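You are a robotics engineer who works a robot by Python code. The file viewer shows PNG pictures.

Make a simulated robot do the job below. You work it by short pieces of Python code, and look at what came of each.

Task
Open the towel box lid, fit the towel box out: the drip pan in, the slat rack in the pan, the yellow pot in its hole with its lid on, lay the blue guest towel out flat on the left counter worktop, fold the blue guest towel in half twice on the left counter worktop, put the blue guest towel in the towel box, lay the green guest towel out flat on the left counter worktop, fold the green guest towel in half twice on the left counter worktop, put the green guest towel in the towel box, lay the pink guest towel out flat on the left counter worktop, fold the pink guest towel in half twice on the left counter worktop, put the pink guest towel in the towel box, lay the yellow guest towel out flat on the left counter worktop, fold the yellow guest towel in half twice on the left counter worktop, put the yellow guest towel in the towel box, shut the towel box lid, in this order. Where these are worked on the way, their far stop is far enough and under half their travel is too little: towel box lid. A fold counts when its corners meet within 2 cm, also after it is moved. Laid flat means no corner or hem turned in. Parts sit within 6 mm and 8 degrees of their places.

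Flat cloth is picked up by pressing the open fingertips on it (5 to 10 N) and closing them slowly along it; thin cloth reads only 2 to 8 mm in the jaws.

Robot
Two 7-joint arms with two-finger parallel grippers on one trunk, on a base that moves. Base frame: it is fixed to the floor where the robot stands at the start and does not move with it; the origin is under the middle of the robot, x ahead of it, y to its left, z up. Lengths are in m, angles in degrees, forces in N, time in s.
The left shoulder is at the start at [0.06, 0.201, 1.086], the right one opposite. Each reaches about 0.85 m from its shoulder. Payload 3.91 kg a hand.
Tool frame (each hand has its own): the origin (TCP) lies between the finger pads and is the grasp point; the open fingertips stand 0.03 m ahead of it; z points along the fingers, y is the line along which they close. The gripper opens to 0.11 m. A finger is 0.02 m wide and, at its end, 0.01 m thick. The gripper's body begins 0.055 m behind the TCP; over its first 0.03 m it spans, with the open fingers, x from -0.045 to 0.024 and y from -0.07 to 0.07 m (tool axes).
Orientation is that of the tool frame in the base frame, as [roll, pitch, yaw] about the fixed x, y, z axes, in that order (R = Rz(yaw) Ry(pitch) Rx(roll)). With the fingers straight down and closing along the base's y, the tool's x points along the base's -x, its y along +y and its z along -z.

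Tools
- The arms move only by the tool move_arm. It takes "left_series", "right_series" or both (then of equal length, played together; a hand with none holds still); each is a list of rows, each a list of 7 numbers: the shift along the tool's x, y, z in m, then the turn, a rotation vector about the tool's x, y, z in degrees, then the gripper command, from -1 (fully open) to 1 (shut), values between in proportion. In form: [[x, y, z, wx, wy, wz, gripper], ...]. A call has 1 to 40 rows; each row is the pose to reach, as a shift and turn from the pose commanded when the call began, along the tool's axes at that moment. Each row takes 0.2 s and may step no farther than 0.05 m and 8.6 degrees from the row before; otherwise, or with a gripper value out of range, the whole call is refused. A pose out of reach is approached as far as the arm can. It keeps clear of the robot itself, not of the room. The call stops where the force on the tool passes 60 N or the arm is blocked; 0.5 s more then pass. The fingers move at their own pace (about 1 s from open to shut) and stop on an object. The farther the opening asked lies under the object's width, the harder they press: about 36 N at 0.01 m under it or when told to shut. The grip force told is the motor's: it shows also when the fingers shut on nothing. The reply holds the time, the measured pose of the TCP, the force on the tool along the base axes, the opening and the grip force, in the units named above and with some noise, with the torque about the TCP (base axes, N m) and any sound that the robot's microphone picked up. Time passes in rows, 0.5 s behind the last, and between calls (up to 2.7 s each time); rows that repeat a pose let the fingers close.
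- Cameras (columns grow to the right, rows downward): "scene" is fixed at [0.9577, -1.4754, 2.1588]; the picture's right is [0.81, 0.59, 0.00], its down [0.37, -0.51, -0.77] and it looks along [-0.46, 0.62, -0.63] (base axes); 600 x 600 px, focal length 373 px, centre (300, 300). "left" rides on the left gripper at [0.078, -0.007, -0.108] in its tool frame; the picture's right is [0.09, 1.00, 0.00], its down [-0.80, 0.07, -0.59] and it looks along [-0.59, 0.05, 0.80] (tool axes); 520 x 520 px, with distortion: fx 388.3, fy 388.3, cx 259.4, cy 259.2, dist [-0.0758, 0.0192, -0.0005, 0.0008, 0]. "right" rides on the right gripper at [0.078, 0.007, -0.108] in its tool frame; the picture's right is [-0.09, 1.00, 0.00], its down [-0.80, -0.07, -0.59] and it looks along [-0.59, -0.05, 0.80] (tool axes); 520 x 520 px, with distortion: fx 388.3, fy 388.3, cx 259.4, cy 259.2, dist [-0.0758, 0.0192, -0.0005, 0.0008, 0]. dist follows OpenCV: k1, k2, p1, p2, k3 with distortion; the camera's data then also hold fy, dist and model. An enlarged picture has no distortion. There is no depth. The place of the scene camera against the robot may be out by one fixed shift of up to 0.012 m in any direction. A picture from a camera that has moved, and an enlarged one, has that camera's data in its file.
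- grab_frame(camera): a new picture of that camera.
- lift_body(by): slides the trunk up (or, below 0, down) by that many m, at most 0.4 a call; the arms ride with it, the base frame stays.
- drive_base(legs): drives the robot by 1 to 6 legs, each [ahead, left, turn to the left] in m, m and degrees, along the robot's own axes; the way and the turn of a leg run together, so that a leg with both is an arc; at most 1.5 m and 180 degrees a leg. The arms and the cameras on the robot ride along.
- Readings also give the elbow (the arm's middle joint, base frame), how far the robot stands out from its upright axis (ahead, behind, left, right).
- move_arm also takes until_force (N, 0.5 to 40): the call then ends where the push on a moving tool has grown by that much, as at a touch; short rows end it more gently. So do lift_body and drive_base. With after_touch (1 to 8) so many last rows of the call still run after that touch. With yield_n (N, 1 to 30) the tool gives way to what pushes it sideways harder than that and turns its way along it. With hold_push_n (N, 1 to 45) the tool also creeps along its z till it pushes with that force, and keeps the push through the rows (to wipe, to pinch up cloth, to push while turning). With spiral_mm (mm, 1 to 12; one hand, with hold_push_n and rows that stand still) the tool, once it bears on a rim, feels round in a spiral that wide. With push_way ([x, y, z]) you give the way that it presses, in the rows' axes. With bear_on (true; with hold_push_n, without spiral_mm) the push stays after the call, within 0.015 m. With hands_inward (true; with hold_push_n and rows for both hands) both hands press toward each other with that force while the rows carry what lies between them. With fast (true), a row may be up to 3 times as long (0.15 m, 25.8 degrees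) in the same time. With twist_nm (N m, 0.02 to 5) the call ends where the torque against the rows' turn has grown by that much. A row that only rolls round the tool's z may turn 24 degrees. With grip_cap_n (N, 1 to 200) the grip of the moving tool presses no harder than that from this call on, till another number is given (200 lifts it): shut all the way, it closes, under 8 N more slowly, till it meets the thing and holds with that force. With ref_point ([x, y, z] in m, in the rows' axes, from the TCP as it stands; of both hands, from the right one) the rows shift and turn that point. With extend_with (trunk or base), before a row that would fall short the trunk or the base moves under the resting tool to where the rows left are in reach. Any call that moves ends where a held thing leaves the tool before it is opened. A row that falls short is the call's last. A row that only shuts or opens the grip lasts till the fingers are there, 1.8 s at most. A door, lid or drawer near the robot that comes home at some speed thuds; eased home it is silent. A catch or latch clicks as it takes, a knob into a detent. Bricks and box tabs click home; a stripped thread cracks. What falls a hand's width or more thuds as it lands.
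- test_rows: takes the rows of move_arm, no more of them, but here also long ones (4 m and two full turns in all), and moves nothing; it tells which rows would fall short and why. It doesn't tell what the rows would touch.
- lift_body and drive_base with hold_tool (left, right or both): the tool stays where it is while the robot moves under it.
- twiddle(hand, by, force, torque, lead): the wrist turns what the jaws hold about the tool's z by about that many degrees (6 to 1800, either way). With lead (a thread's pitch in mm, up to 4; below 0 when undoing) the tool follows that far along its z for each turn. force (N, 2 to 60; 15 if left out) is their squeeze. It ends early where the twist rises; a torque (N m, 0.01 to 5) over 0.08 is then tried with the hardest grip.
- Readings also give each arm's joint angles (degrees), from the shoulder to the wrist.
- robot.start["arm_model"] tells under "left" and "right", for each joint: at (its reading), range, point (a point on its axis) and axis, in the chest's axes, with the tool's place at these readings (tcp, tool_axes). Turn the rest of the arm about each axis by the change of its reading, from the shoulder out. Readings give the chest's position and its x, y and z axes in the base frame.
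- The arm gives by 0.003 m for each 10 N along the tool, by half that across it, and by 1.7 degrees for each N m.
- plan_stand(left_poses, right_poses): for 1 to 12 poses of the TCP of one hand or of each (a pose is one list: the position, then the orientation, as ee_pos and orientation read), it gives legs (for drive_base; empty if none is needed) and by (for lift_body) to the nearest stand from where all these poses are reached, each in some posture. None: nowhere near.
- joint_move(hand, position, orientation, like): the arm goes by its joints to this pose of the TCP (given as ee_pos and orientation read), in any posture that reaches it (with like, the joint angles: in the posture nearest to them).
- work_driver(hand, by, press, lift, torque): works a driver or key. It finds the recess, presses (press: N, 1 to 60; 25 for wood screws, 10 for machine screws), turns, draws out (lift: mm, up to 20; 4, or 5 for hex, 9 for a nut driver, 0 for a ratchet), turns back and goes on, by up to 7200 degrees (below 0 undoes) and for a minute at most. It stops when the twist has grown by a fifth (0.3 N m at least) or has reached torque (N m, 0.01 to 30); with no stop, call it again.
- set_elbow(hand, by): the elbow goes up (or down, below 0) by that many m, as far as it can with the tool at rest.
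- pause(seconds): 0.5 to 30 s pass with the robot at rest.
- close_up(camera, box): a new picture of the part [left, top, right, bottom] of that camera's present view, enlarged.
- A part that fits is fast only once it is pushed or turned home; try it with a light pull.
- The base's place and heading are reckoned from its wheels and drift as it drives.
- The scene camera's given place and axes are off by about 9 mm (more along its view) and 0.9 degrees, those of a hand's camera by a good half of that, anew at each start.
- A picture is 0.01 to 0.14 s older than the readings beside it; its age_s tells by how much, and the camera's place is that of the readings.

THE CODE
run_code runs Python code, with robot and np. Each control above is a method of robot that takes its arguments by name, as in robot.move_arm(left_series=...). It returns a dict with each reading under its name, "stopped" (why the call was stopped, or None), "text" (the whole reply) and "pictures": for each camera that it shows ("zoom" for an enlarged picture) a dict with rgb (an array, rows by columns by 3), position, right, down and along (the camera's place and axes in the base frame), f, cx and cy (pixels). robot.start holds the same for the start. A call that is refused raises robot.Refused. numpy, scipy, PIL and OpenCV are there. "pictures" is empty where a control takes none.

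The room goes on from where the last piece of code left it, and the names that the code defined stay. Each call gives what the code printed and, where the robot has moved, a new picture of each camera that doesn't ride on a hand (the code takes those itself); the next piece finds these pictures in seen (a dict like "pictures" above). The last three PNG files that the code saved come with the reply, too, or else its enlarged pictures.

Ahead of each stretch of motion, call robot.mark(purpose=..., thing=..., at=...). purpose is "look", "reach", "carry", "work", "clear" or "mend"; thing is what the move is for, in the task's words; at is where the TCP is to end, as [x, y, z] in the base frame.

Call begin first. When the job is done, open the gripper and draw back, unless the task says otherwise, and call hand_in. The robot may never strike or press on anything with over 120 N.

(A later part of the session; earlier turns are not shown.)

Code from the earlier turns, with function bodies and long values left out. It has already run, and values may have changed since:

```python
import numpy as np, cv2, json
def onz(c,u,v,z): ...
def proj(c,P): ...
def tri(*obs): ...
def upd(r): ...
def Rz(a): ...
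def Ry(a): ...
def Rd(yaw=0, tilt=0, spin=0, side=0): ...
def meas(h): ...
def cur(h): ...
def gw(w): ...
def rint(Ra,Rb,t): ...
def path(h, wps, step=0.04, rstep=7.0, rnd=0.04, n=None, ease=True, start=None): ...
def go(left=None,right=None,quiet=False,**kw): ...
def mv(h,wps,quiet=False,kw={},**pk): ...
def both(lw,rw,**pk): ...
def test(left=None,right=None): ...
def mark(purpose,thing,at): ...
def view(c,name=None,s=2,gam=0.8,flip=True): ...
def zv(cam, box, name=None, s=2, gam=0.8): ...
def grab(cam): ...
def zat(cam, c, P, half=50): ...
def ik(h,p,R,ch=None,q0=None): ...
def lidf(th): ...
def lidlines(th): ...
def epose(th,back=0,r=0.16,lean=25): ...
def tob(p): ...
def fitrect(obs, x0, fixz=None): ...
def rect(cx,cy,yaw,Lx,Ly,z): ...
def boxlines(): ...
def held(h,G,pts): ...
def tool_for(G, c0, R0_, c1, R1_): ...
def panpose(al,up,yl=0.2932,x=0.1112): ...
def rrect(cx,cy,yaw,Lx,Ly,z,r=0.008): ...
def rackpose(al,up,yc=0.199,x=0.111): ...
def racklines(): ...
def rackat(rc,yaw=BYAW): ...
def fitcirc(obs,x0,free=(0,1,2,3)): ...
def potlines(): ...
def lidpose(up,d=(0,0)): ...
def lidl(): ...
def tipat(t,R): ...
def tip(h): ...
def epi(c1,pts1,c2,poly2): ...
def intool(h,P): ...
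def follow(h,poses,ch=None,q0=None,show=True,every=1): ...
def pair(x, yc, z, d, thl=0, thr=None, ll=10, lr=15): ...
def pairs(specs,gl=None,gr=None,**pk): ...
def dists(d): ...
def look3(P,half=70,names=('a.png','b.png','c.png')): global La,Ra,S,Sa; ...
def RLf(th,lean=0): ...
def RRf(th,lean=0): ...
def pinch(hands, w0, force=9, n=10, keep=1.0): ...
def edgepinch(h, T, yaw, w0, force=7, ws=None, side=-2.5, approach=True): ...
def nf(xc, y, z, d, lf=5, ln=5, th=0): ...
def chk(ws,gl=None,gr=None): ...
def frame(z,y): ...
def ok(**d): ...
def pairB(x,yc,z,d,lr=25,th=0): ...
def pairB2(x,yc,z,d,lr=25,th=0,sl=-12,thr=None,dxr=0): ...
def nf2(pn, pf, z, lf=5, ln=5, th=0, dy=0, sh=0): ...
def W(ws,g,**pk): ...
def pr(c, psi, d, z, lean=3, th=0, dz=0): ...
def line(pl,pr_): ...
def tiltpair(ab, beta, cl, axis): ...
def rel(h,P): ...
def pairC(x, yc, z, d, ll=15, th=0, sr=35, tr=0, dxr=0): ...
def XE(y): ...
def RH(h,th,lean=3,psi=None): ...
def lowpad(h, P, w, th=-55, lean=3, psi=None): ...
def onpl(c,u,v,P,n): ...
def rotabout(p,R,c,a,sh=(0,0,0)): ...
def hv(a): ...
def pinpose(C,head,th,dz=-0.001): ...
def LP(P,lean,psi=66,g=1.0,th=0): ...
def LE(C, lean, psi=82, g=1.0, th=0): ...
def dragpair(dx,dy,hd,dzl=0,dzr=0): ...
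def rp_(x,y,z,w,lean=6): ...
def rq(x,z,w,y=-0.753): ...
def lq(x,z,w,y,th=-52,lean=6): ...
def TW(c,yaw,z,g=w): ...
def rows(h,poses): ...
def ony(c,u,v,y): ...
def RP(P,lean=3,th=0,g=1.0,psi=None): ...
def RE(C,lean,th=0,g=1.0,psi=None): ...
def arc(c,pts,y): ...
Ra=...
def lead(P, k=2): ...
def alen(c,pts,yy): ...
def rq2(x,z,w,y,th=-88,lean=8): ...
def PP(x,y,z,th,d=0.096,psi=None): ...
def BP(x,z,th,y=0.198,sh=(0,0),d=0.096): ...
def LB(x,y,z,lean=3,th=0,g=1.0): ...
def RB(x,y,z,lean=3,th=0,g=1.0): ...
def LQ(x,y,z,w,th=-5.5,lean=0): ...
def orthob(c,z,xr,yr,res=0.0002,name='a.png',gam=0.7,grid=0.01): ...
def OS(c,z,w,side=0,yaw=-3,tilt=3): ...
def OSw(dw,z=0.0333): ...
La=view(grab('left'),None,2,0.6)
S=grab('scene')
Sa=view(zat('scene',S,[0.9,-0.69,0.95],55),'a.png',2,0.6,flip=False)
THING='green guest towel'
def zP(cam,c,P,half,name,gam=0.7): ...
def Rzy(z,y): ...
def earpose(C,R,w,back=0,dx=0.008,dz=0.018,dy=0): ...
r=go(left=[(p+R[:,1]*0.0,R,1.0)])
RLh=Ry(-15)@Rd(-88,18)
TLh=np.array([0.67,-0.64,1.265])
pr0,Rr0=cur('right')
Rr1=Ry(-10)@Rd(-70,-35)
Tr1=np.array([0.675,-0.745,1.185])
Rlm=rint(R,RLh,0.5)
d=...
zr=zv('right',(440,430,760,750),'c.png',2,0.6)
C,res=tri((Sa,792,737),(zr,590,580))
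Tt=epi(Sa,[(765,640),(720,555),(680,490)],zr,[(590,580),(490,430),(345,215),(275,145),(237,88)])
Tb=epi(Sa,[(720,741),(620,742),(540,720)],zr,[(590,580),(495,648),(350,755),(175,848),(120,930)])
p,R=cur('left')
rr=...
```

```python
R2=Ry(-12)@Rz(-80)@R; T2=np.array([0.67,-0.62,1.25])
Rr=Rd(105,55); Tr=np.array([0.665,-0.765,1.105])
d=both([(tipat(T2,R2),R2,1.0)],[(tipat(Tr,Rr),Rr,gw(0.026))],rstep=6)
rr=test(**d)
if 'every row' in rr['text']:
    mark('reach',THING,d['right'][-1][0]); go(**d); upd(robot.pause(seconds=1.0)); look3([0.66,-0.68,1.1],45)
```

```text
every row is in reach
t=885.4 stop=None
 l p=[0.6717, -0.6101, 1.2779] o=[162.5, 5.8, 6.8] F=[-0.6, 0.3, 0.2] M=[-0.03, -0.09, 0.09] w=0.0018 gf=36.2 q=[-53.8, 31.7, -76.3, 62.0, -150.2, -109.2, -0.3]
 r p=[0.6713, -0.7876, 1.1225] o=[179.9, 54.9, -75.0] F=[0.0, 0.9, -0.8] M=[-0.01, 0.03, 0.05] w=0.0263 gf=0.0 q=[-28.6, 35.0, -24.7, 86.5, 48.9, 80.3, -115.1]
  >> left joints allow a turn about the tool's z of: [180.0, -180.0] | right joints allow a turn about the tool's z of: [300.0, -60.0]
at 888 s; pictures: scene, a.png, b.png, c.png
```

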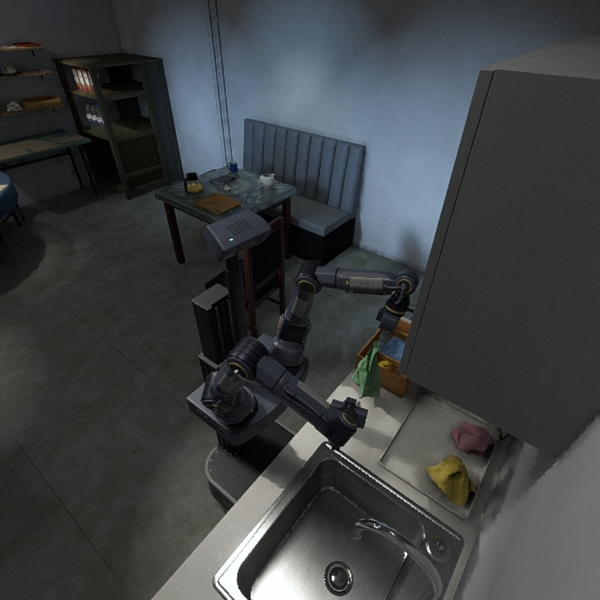

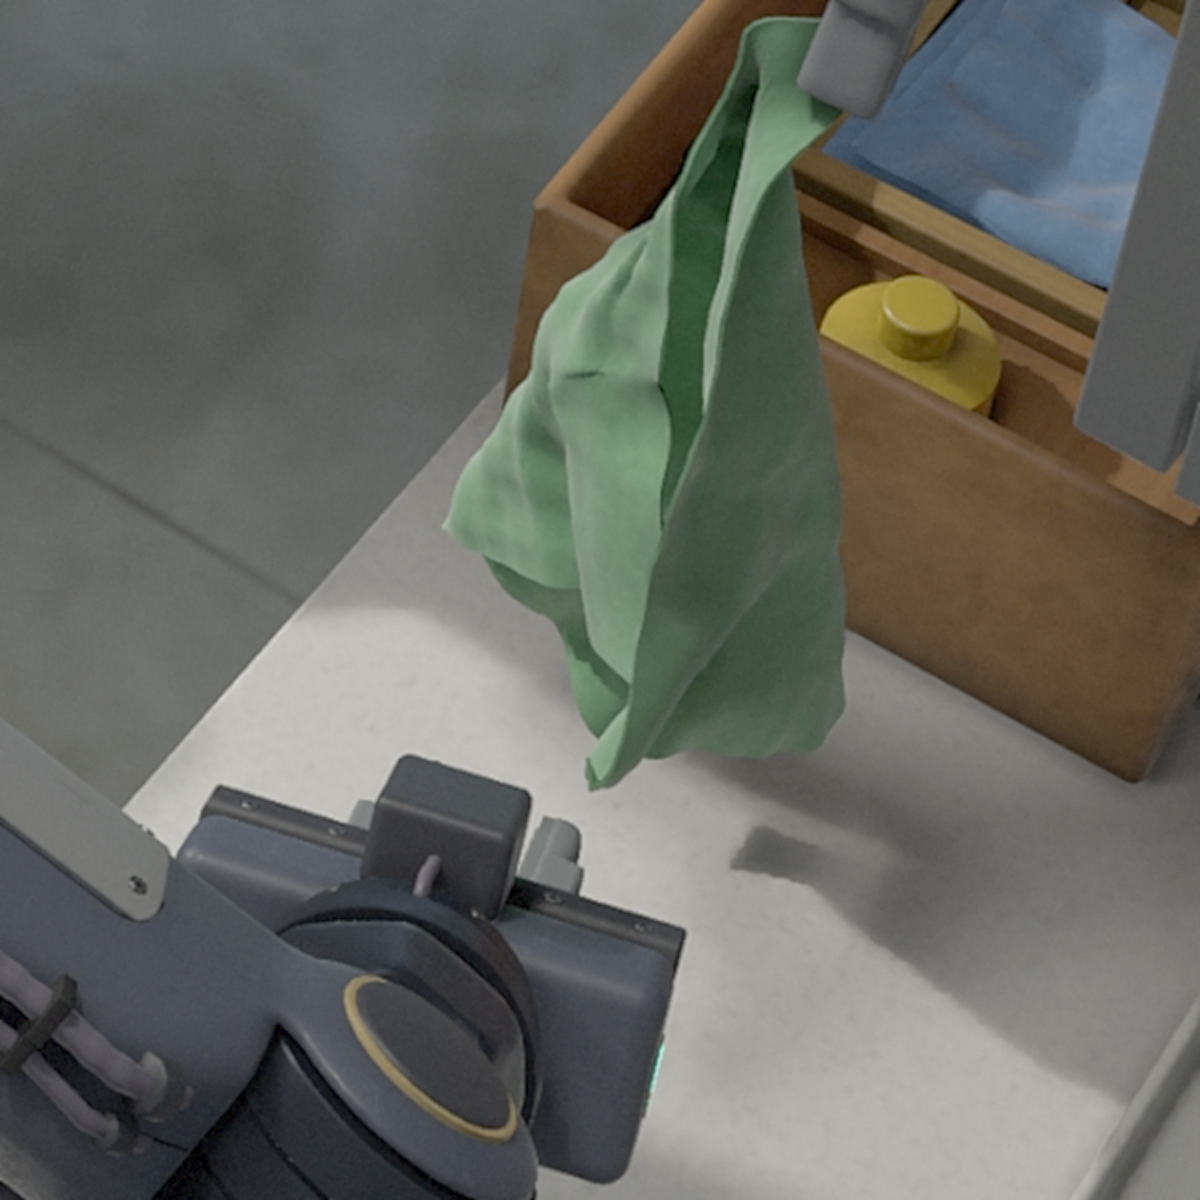

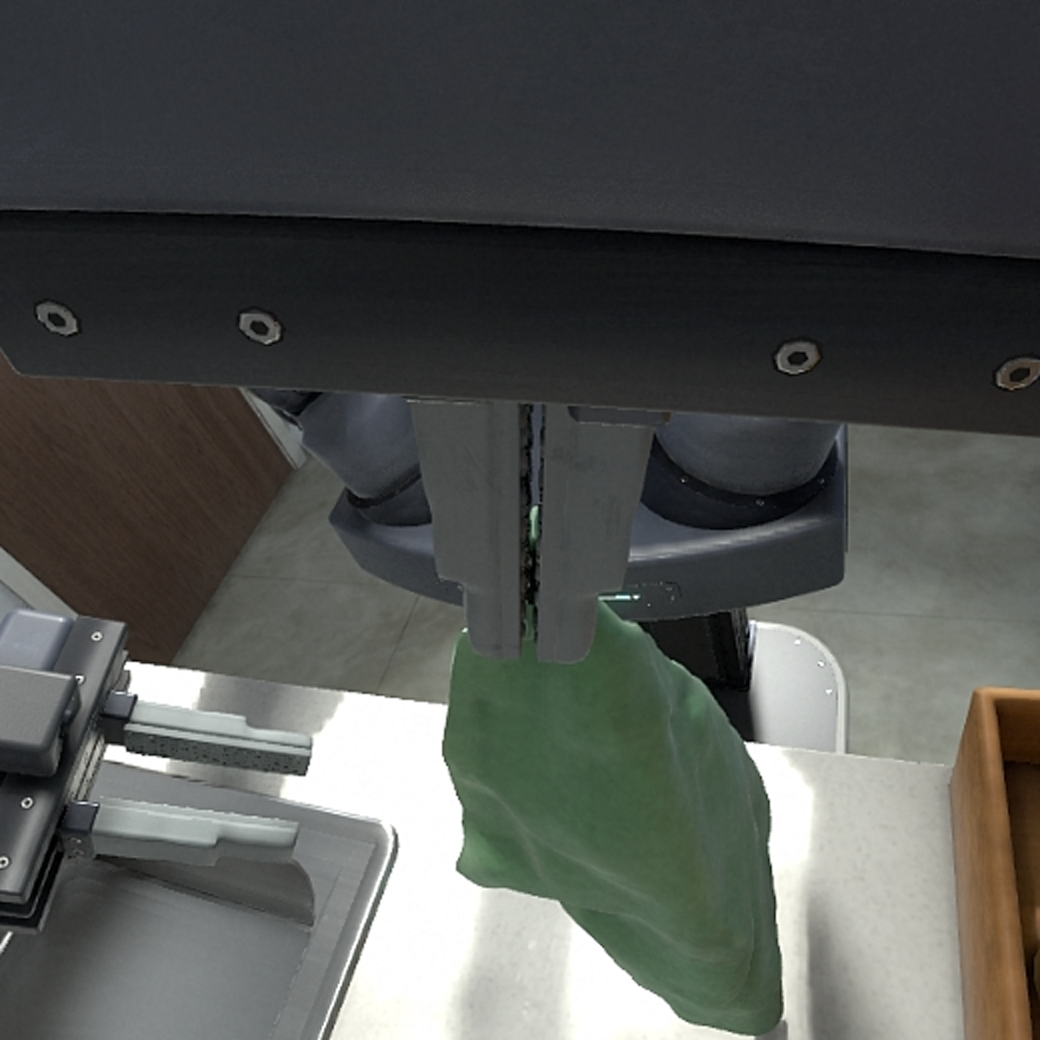

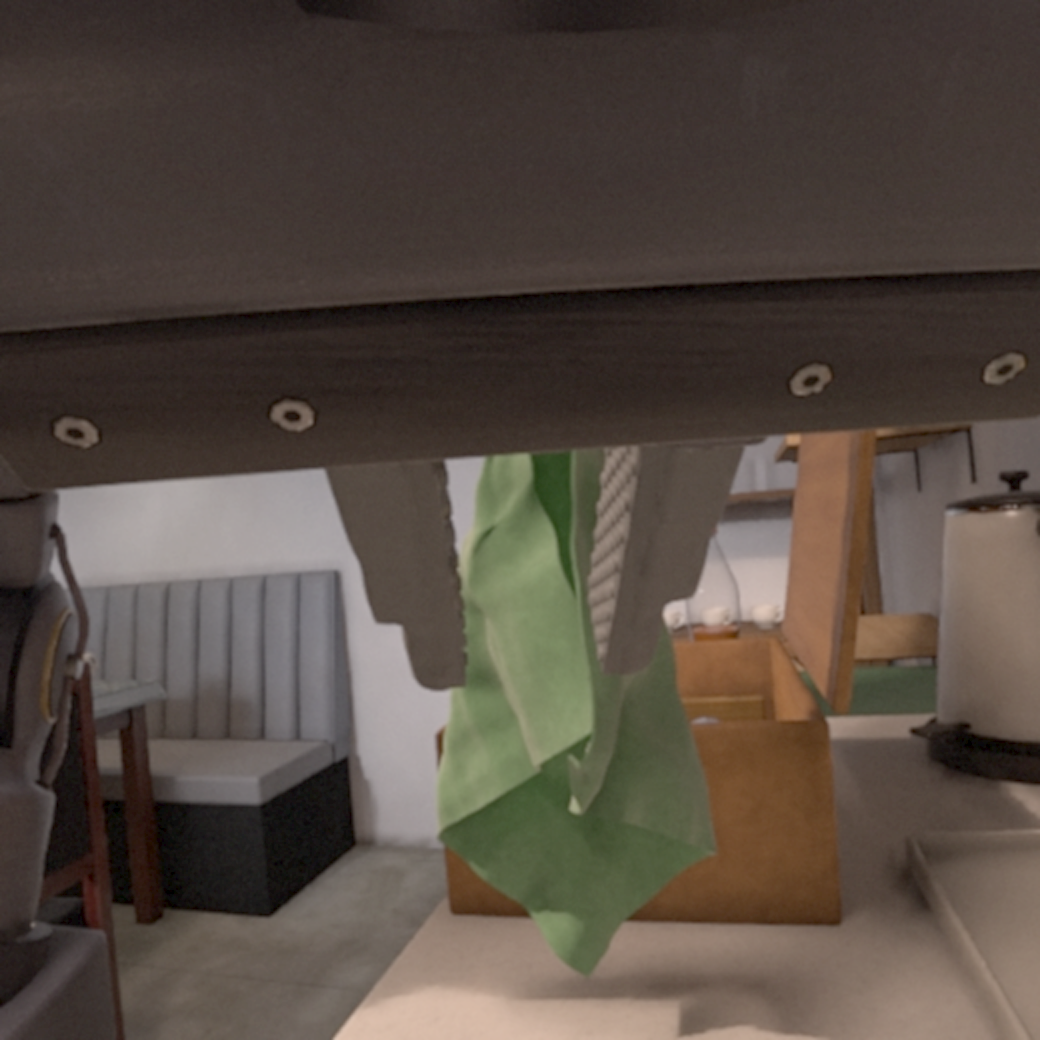

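```python
zr=zv('right',(470,620,690,840),'c.png',2,0.6); zl=zv('left',(380,720,600,940),'b.png',2,0.7); Sa=view(zat('scene',S,[0.665,-0.69,1.07],22),'a.png',2,0.6,flip=False)
```

```text
at 888 s; pictures: c.png, b.png, a.png
```

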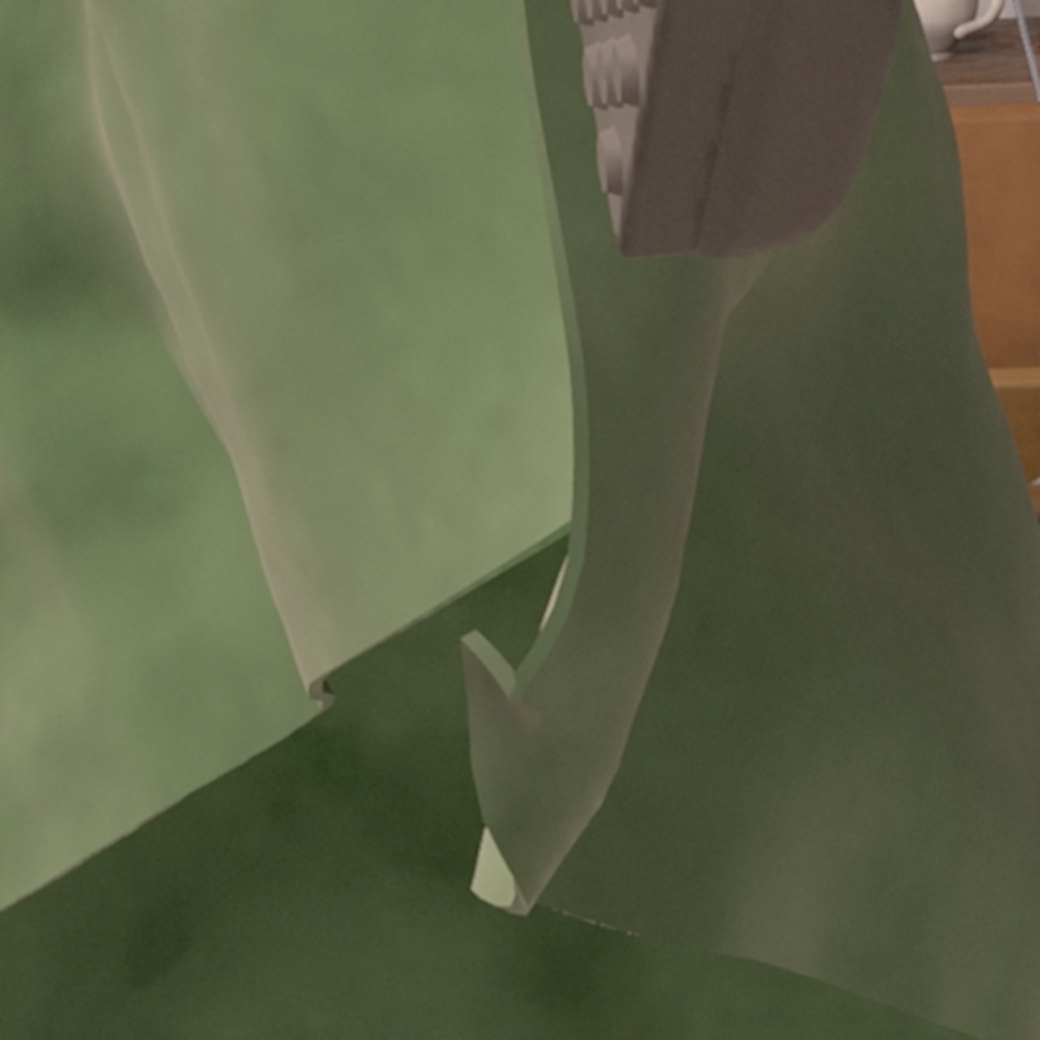

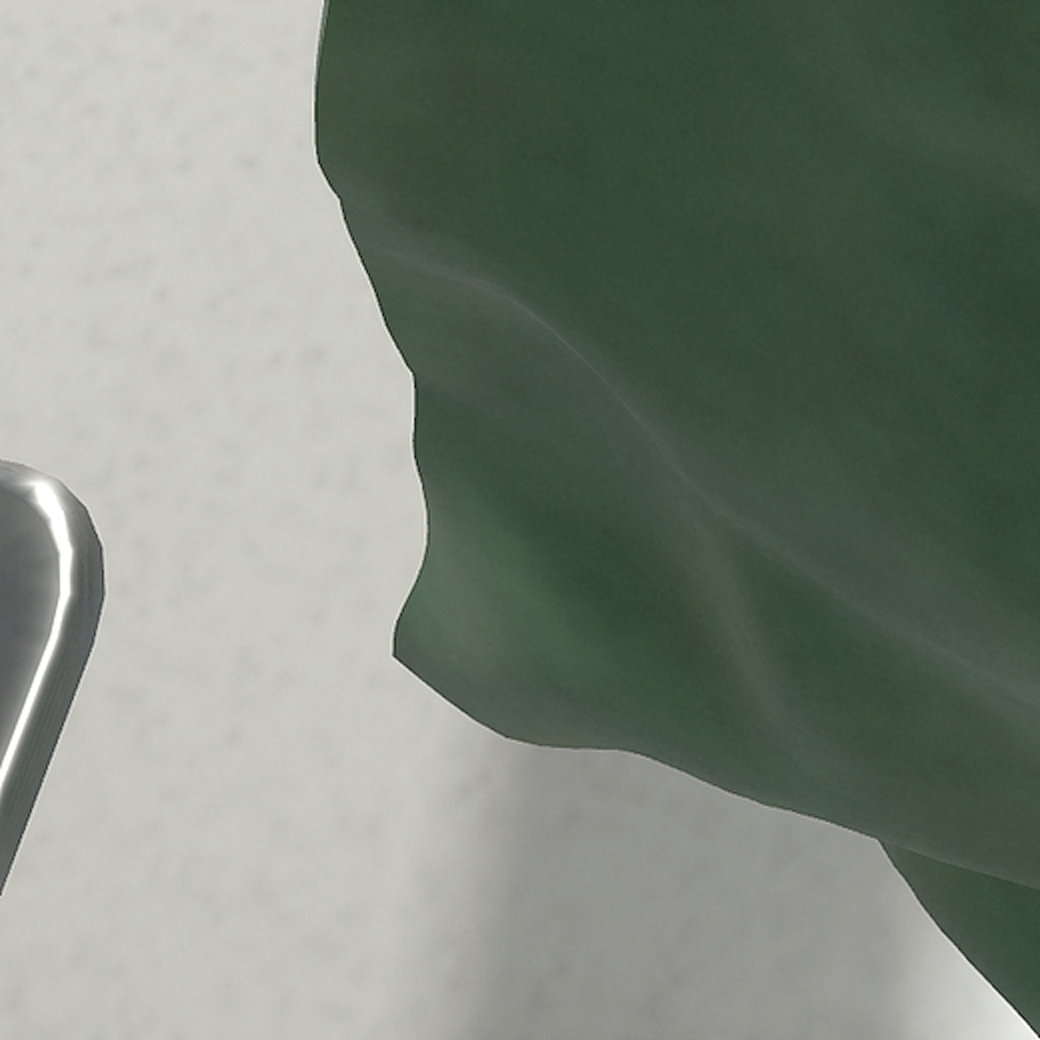

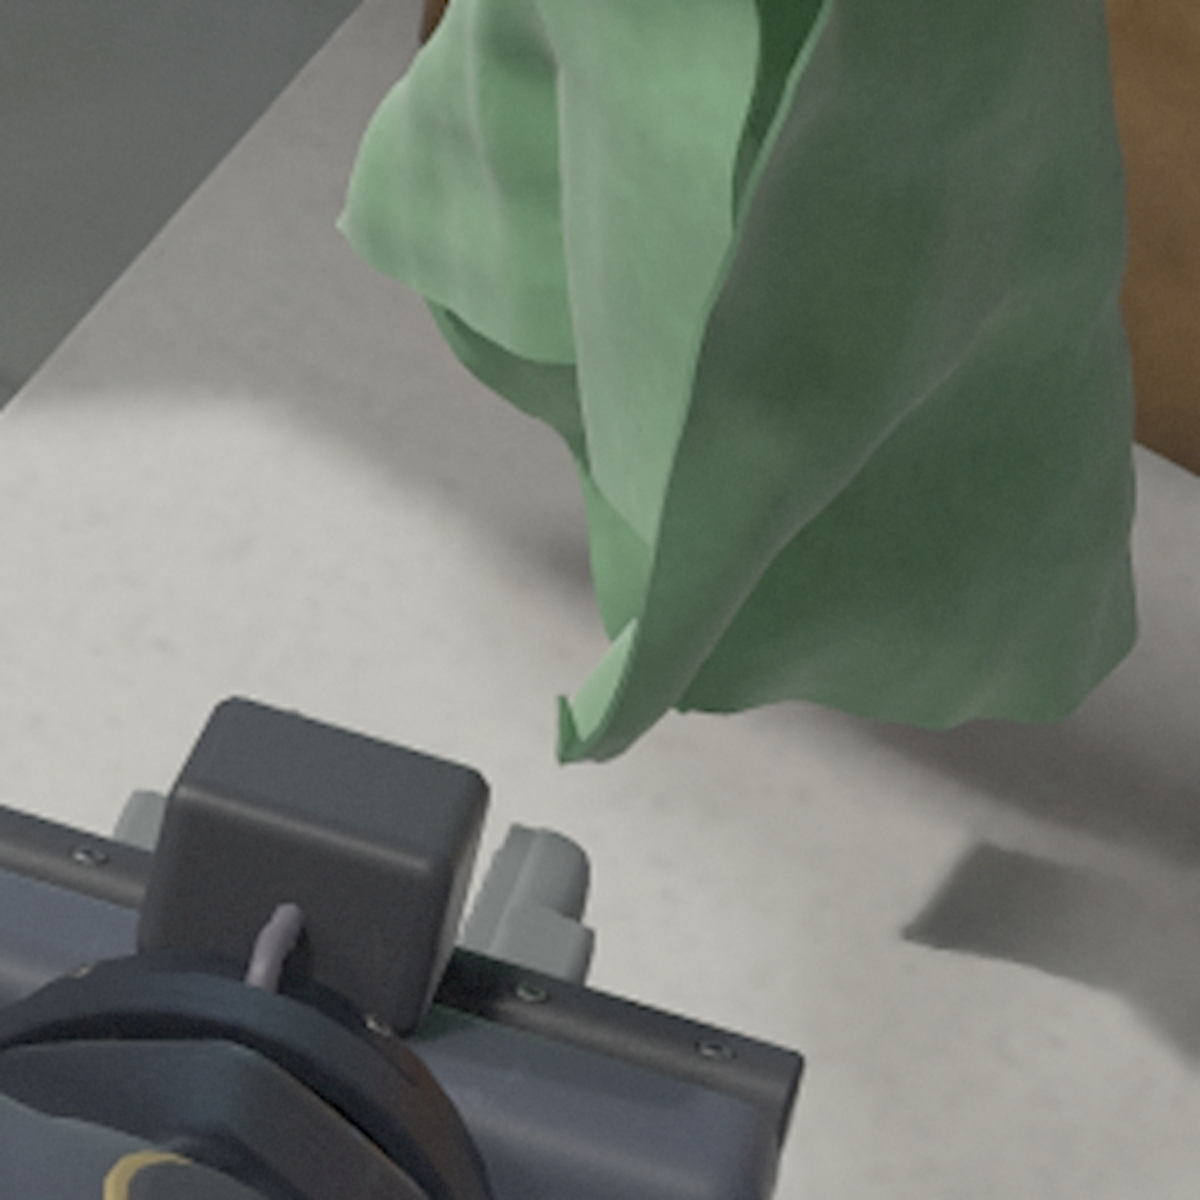

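```python
H3,res=tri((zr,525,912),(zl,394,655)); print('ear3 bottom',H3,res, 'scene px',proj(Sa,H3))
off=onpl(Sa,562,763,H3,np.array(Sa['along']))-H3; print('scene offset',off)
Sc=dict(Sa); Sc['position']=np.array(Sa['position'])-off
print('E2 hem'); E2=epi(zr,[(470,635),(520,685),(572,560),(578,350),(540,130)],Sc,[(562,698),(590,750),(640,630),(680,440),(705,320),(735,240),(790,90),(828,0)])
print('E1 low hem'); E1=epi(zr,[(320,688),(450,600),(570,525)],Sc,[(580,440),(590,470),(655,545),(700,595)])
print('E1 up hem'); E1u=epi(Ra,[(533,457),(542,505),(556,545),(574,590)],Sc,[(750,-100),(758,0),(758,70),(737,140),(735,230),(730,330)])
Cg=T2+Rz(-80)@np.array([0.061,-0.032,-0.18]); print(Cg,proj(zr,Cg),proj(Sc,Cg))
```

```text
ear3 bottom [ 0.6637 -0.7133  1.0508] [0.0013, 0.0013] scene px [480.6249 810.3332]
scene offset [0.0061 0.0093 0.0048]
E2 hem
(470, 635) [668. 499.] [ 0.6557 -0.6714  1.0546] [0.0, 0.0]
(520, 685) [646. 604.] [ 0.6618 -0.6891  1.0564] [0.0, 0.0]
(572, 560) [588. 746.] [ 0.6712 -0.7253  1.074 ] [0.0, 0.0]
(578, 350) [583. 737.] [ 0.6736 -0.7338  1.0872] [0.0, 0.0]
(540, 130) [569. 711.] [ 0.6735 -0.7401  1.0997] [0.0, 0.0]
E1 low hem
(320, 688) [592. 473.] [ 0.6446 -0.6709  1.0509] [0.0, 0.0]
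(450, 600) [639. 527.] [ 0.6563 -0.6814  1.0598] [0.0, 0.0]
(570, 525) [681. 574.] [ 0.6661 -0.6898  1.0668] [0.0, 0.0]
E1 up hem
(533, 457) [754. -55.] [ 0.6502 -0.6629  1.1537] [0.0, 0.0]
(542, 505) [758.  17.] [ 0.6513 -0.6596  1.1373] [0.0, 0.0]
(556, 545) [736. 177.] [ 0.6573 -0.673   1.1234] [0.0, 0.0]
(574, 590) [731. 320.] [ 0.6634 -0.6823  1.1091] [0.0, 0.0]
[ 0.6491 -0.6856  1.07  ] [321.1416 467.6442] [583.6106 472.9637]
at 888 s; pictures: none, as the robot has not moved
```

```python
Rorig=Ry(-15)@Rd(-88,18)
R2=Rz(-50)@Rorig; T2=np.array([0.655,-0.62,1.25])
Rr=Rd(122,55); Tr=np.array([0.70,-0.755,1.112])
d=both([(tipat(T2,R2),R2,1.0)],[(tipat(Tr,Rr),Rr,gw(0.026))],rstep=5)
rr=test(**d)
if 'every row' in rr['text']:
    mark('reach',THING,d['right'][-1][0]); go(**d); upd(robot.pause(seconds=1.0)); look3([0.68,-0.68,1.1],30); zr=zv('right',(400,520,760,880),'c.png',2,0.6)
```

```text
every row is in reach
t=889.7 stop=None
 l p=[0.6573, -0.6079, 1.2775] o=[164.4, 17.9, 37.3] F=[-0.4, 0.2, 0.0] M=[-0.01, -0.09, -0.01] w=0.0018 gf=35.7 q=[-56.8, 32.1, -84.1, 66.0, -143.9, -111.1, 28.1]
 r p=[0.7129, -0.775, 1.1292] o=[179.6, 55.0, -58.4] F=[-0.1, 0.8, -0.5] M=[-0.03, 0.01, 0.07] w=0.0263 gf=0.1 q=[-23.5, 49.4, -19.8, 60.8, 44.8, 99.2, -115.4]
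  >> left joints allow a turn about the tool's z of: [210.0, -150.0] | right joints allow a turn about the tool's z of: [290.0, -60.0]
at 892 s; pictures: scene, a.png, b.png, c.png
```

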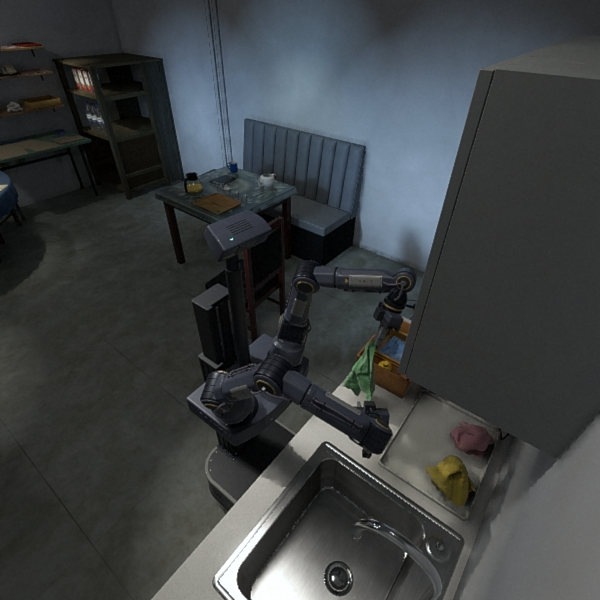

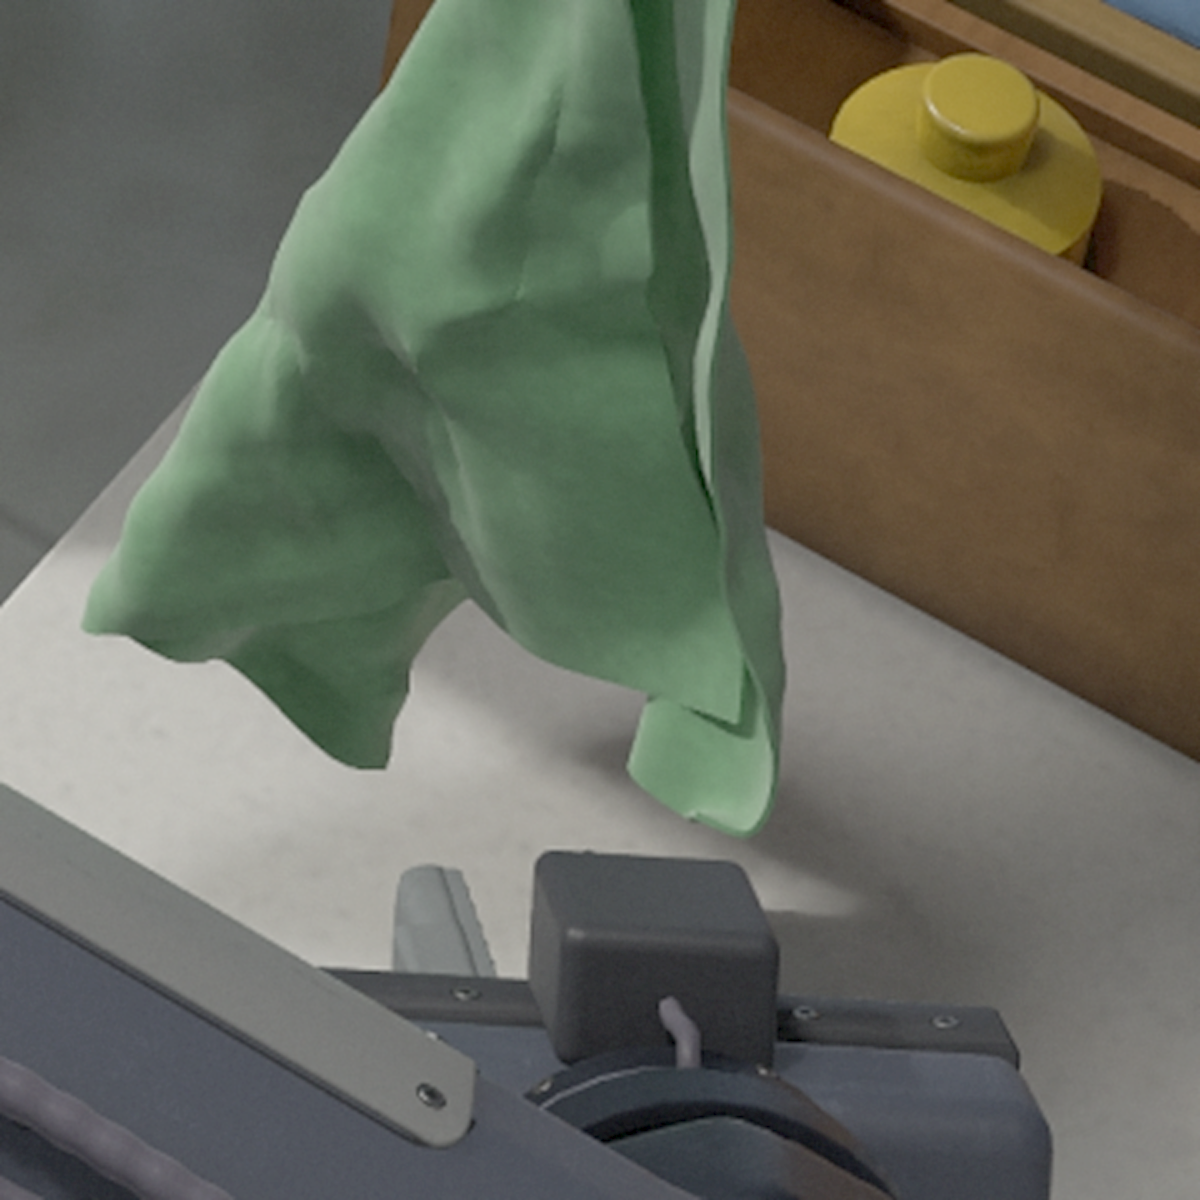

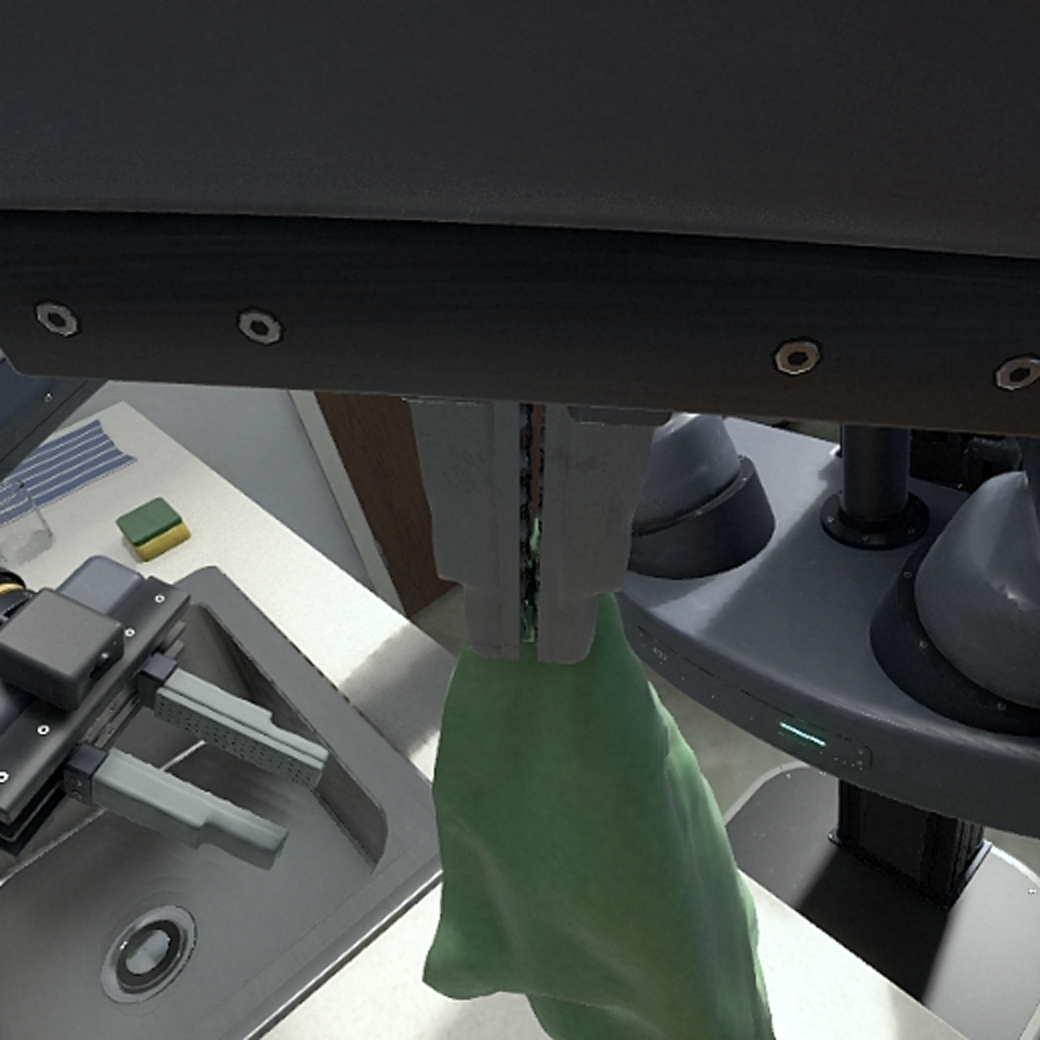

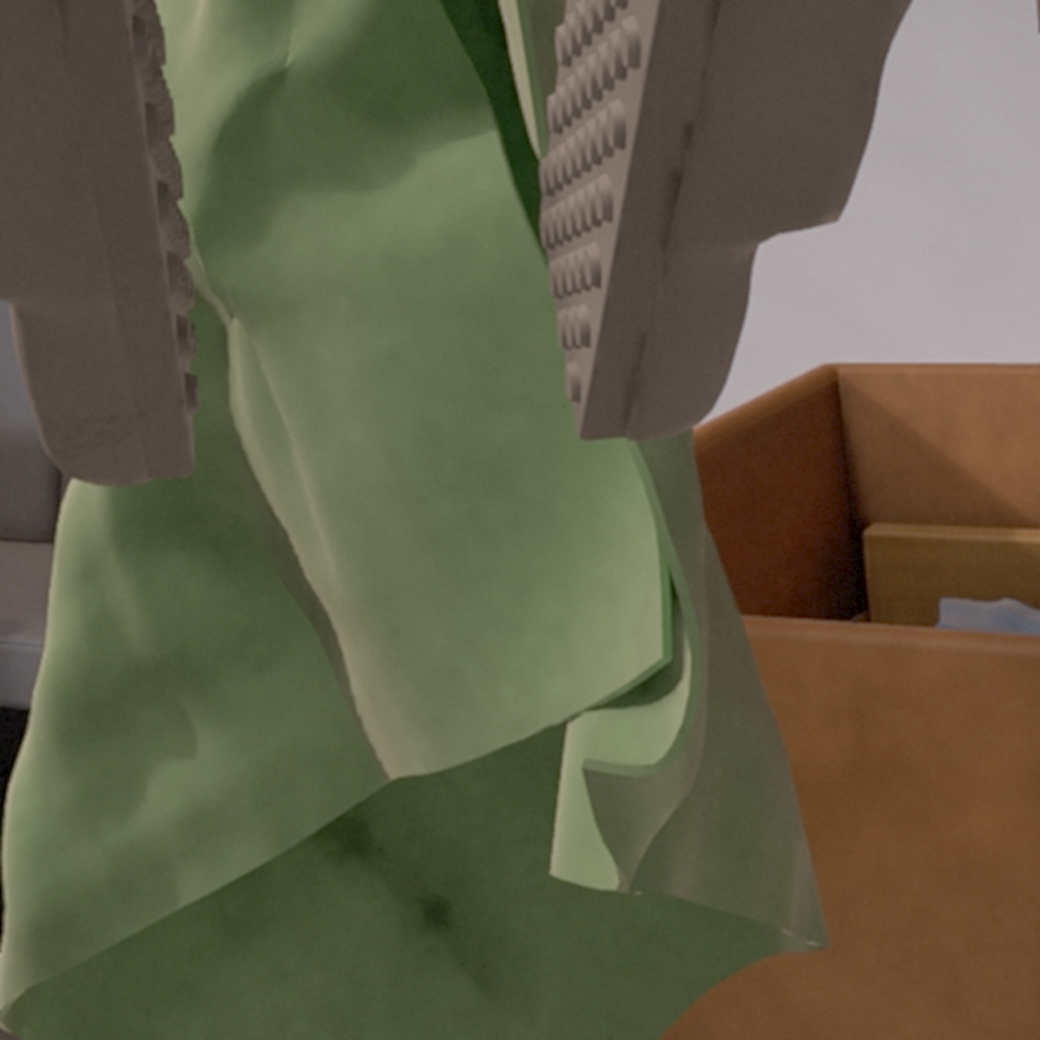

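```python
Sc=dict(Sa); Sc['position']=np.array(Sa['position'])-off
pR,RR_=meas('right'); tp=tip('right')
print('finger check',[proj(Sc,tp+s*(0.013+0.005)*RR_[:,1]-0.01*RR_[:,0]).round() for s in (-1,1)],[proj(Sa,tp+s*(0.013+0.005)*RR_[:,1]-0.01*RR_[:,0]).round() for s in (-1,1)])
for cam,nm in ((Sa,'raw'),(Sc,'shifted')):
    print(nm,'corner1',tri((zr,668,660),(cam,738,725)),'kink',tri((zr,290,62),(cam,522,293)),'tip3',tri((zr,585,765),(cam,690,818)),'lobe',tri((zr,551,876),(cam,628,768)))
print('ear3 low',tri((zr,627,892),(La,424,980)))
zr2=zv('right',(420,430,680,690),'c.png',2,0.6); Sb=view(zat('scene',S,[0.68,-0.66,1.16],25),'a.png',2,0.6,flip=False)
```

```text
finger check [array([679., 821.]), array([459., 806.])] [array([616., 858.]), array([395., 843.])]
raw corner1 (array([ 0.6956, -0.6675,  1.0657]), [0.0084, 0.0084]) kink (array([ 0.6434, -0.6578,  1.1337]), [0.0041, 0.0041]) tip3 (array([ 0.696 , -0.6886,  1.0618]), [0.01, 0.01]) lobe (array([ 0.6798, -0.6705,  1.0422]), [0.0075, 0.0075])
shifted corner1 (array([ 0.6956, -0.6803,  1.0686]), [0.0036, 0.0036]) kink (array([ 0.6428, -0.667 ,  1.133 ]), [0.0012, 0.0012]) tip3 (array([ 0.6961, -0.7009,  1.0648]), [0.005, 0.005]) lobe (array([ 0.6801, -0.6829,  1.0457]), [0.0024, 0.0024])
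ear3 low (array([ 0.6977, -0.7009,  1.0513]), [0.0036, 0.0036])
at 892 s; pictures: c.png, a.png
```

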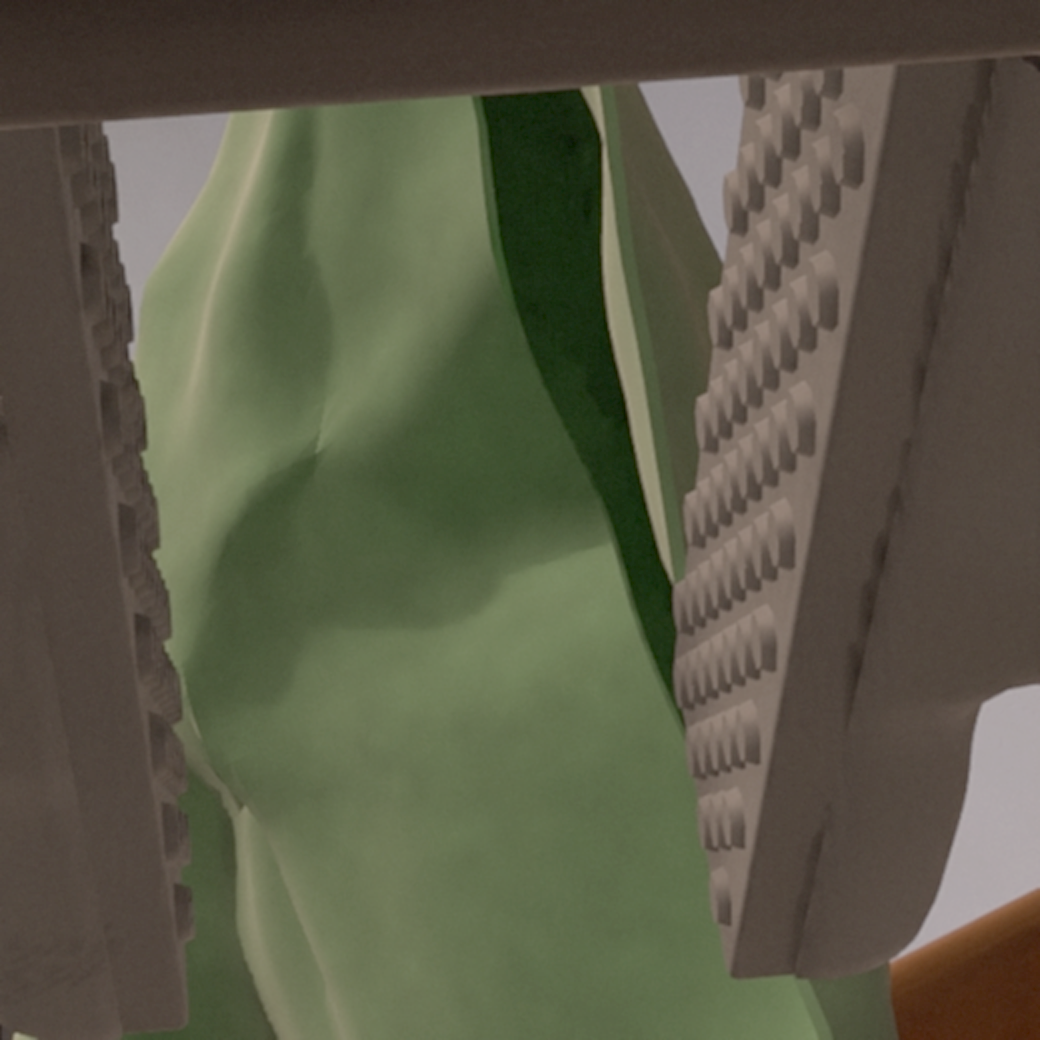

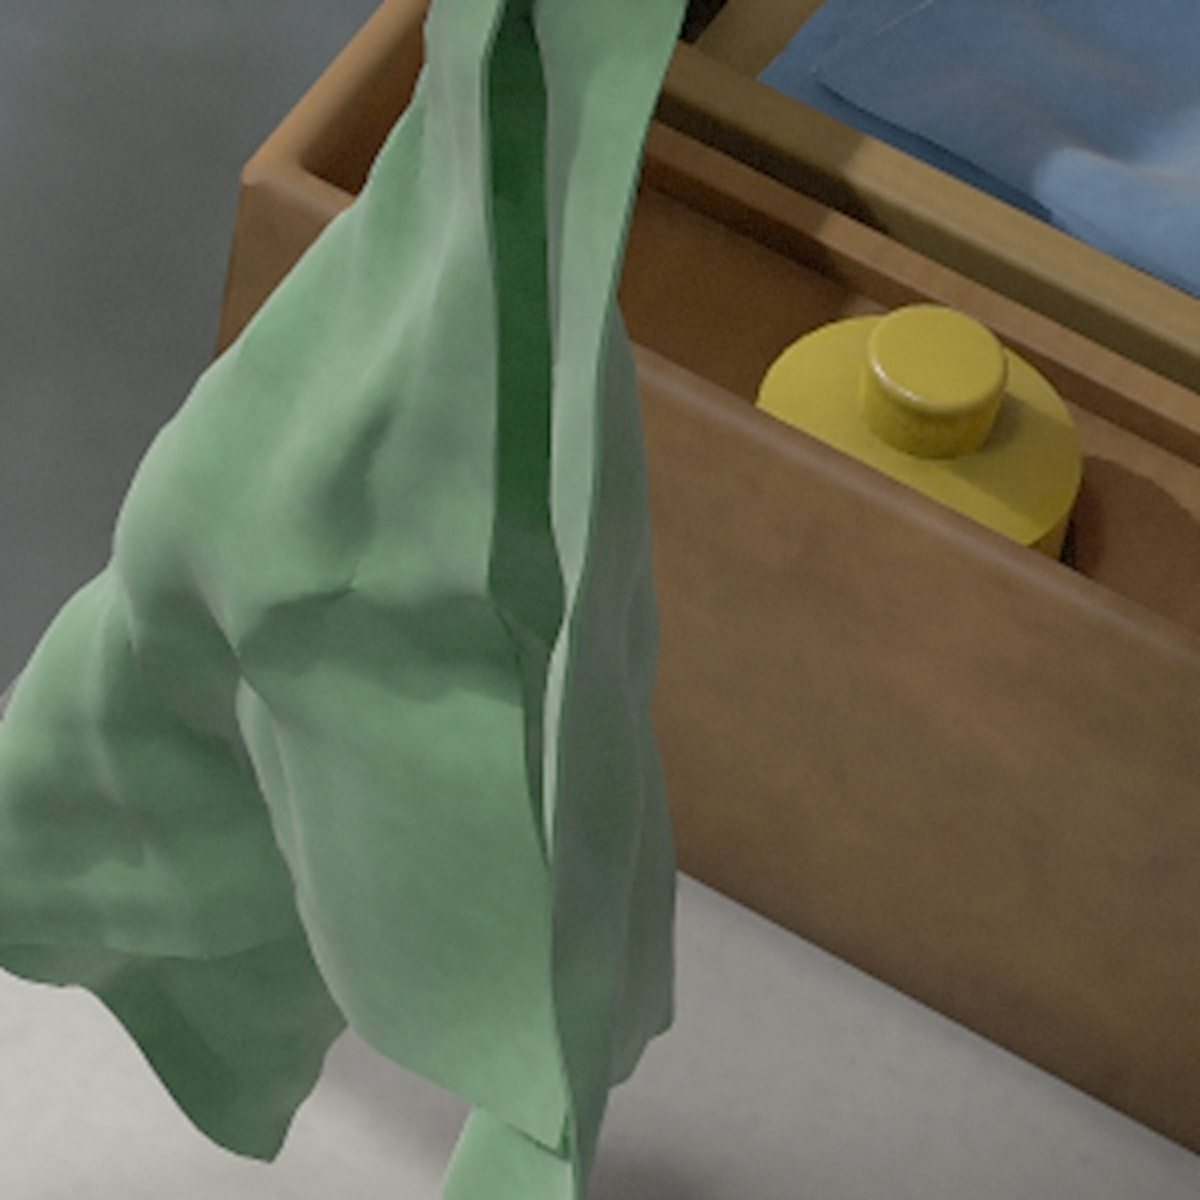

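```python
Rr=Rd(104,62); Tr=np.array([0.672,-0.728,1.172])
mark('reach',THING,tipat(Tr,Rr)); mv('right',[(tipat(Tr,Rr),Rr,gw(0.02))],step=0.03,rstep=6)
Ra=view(grab('right'),'b.png',2,0.6); zr3=zv('right',(400,440,760,800),'c.png',2,0.6); zr4=zv('right',(440,700,780,1040),'a.png',2,0.6)
```

```text
t=893.4 stop=None
 r p=[0.6786, -0.7525, 1.1861] o=[179.7, 61.9, -76.4] F=[0.1, 0.8, -0.6] M=[-0.01, 0.02, 0.06] w=0.0202 gf=0.0 q=[-29.9, 34.2, -21.6, 80.2, 54.6, 83.1, -107.1]
  >> right joints allow a turn about the tool's z of: [280.0, -70.0]
at 894 s; pictures: scene, b.png, c.png, a.png
```

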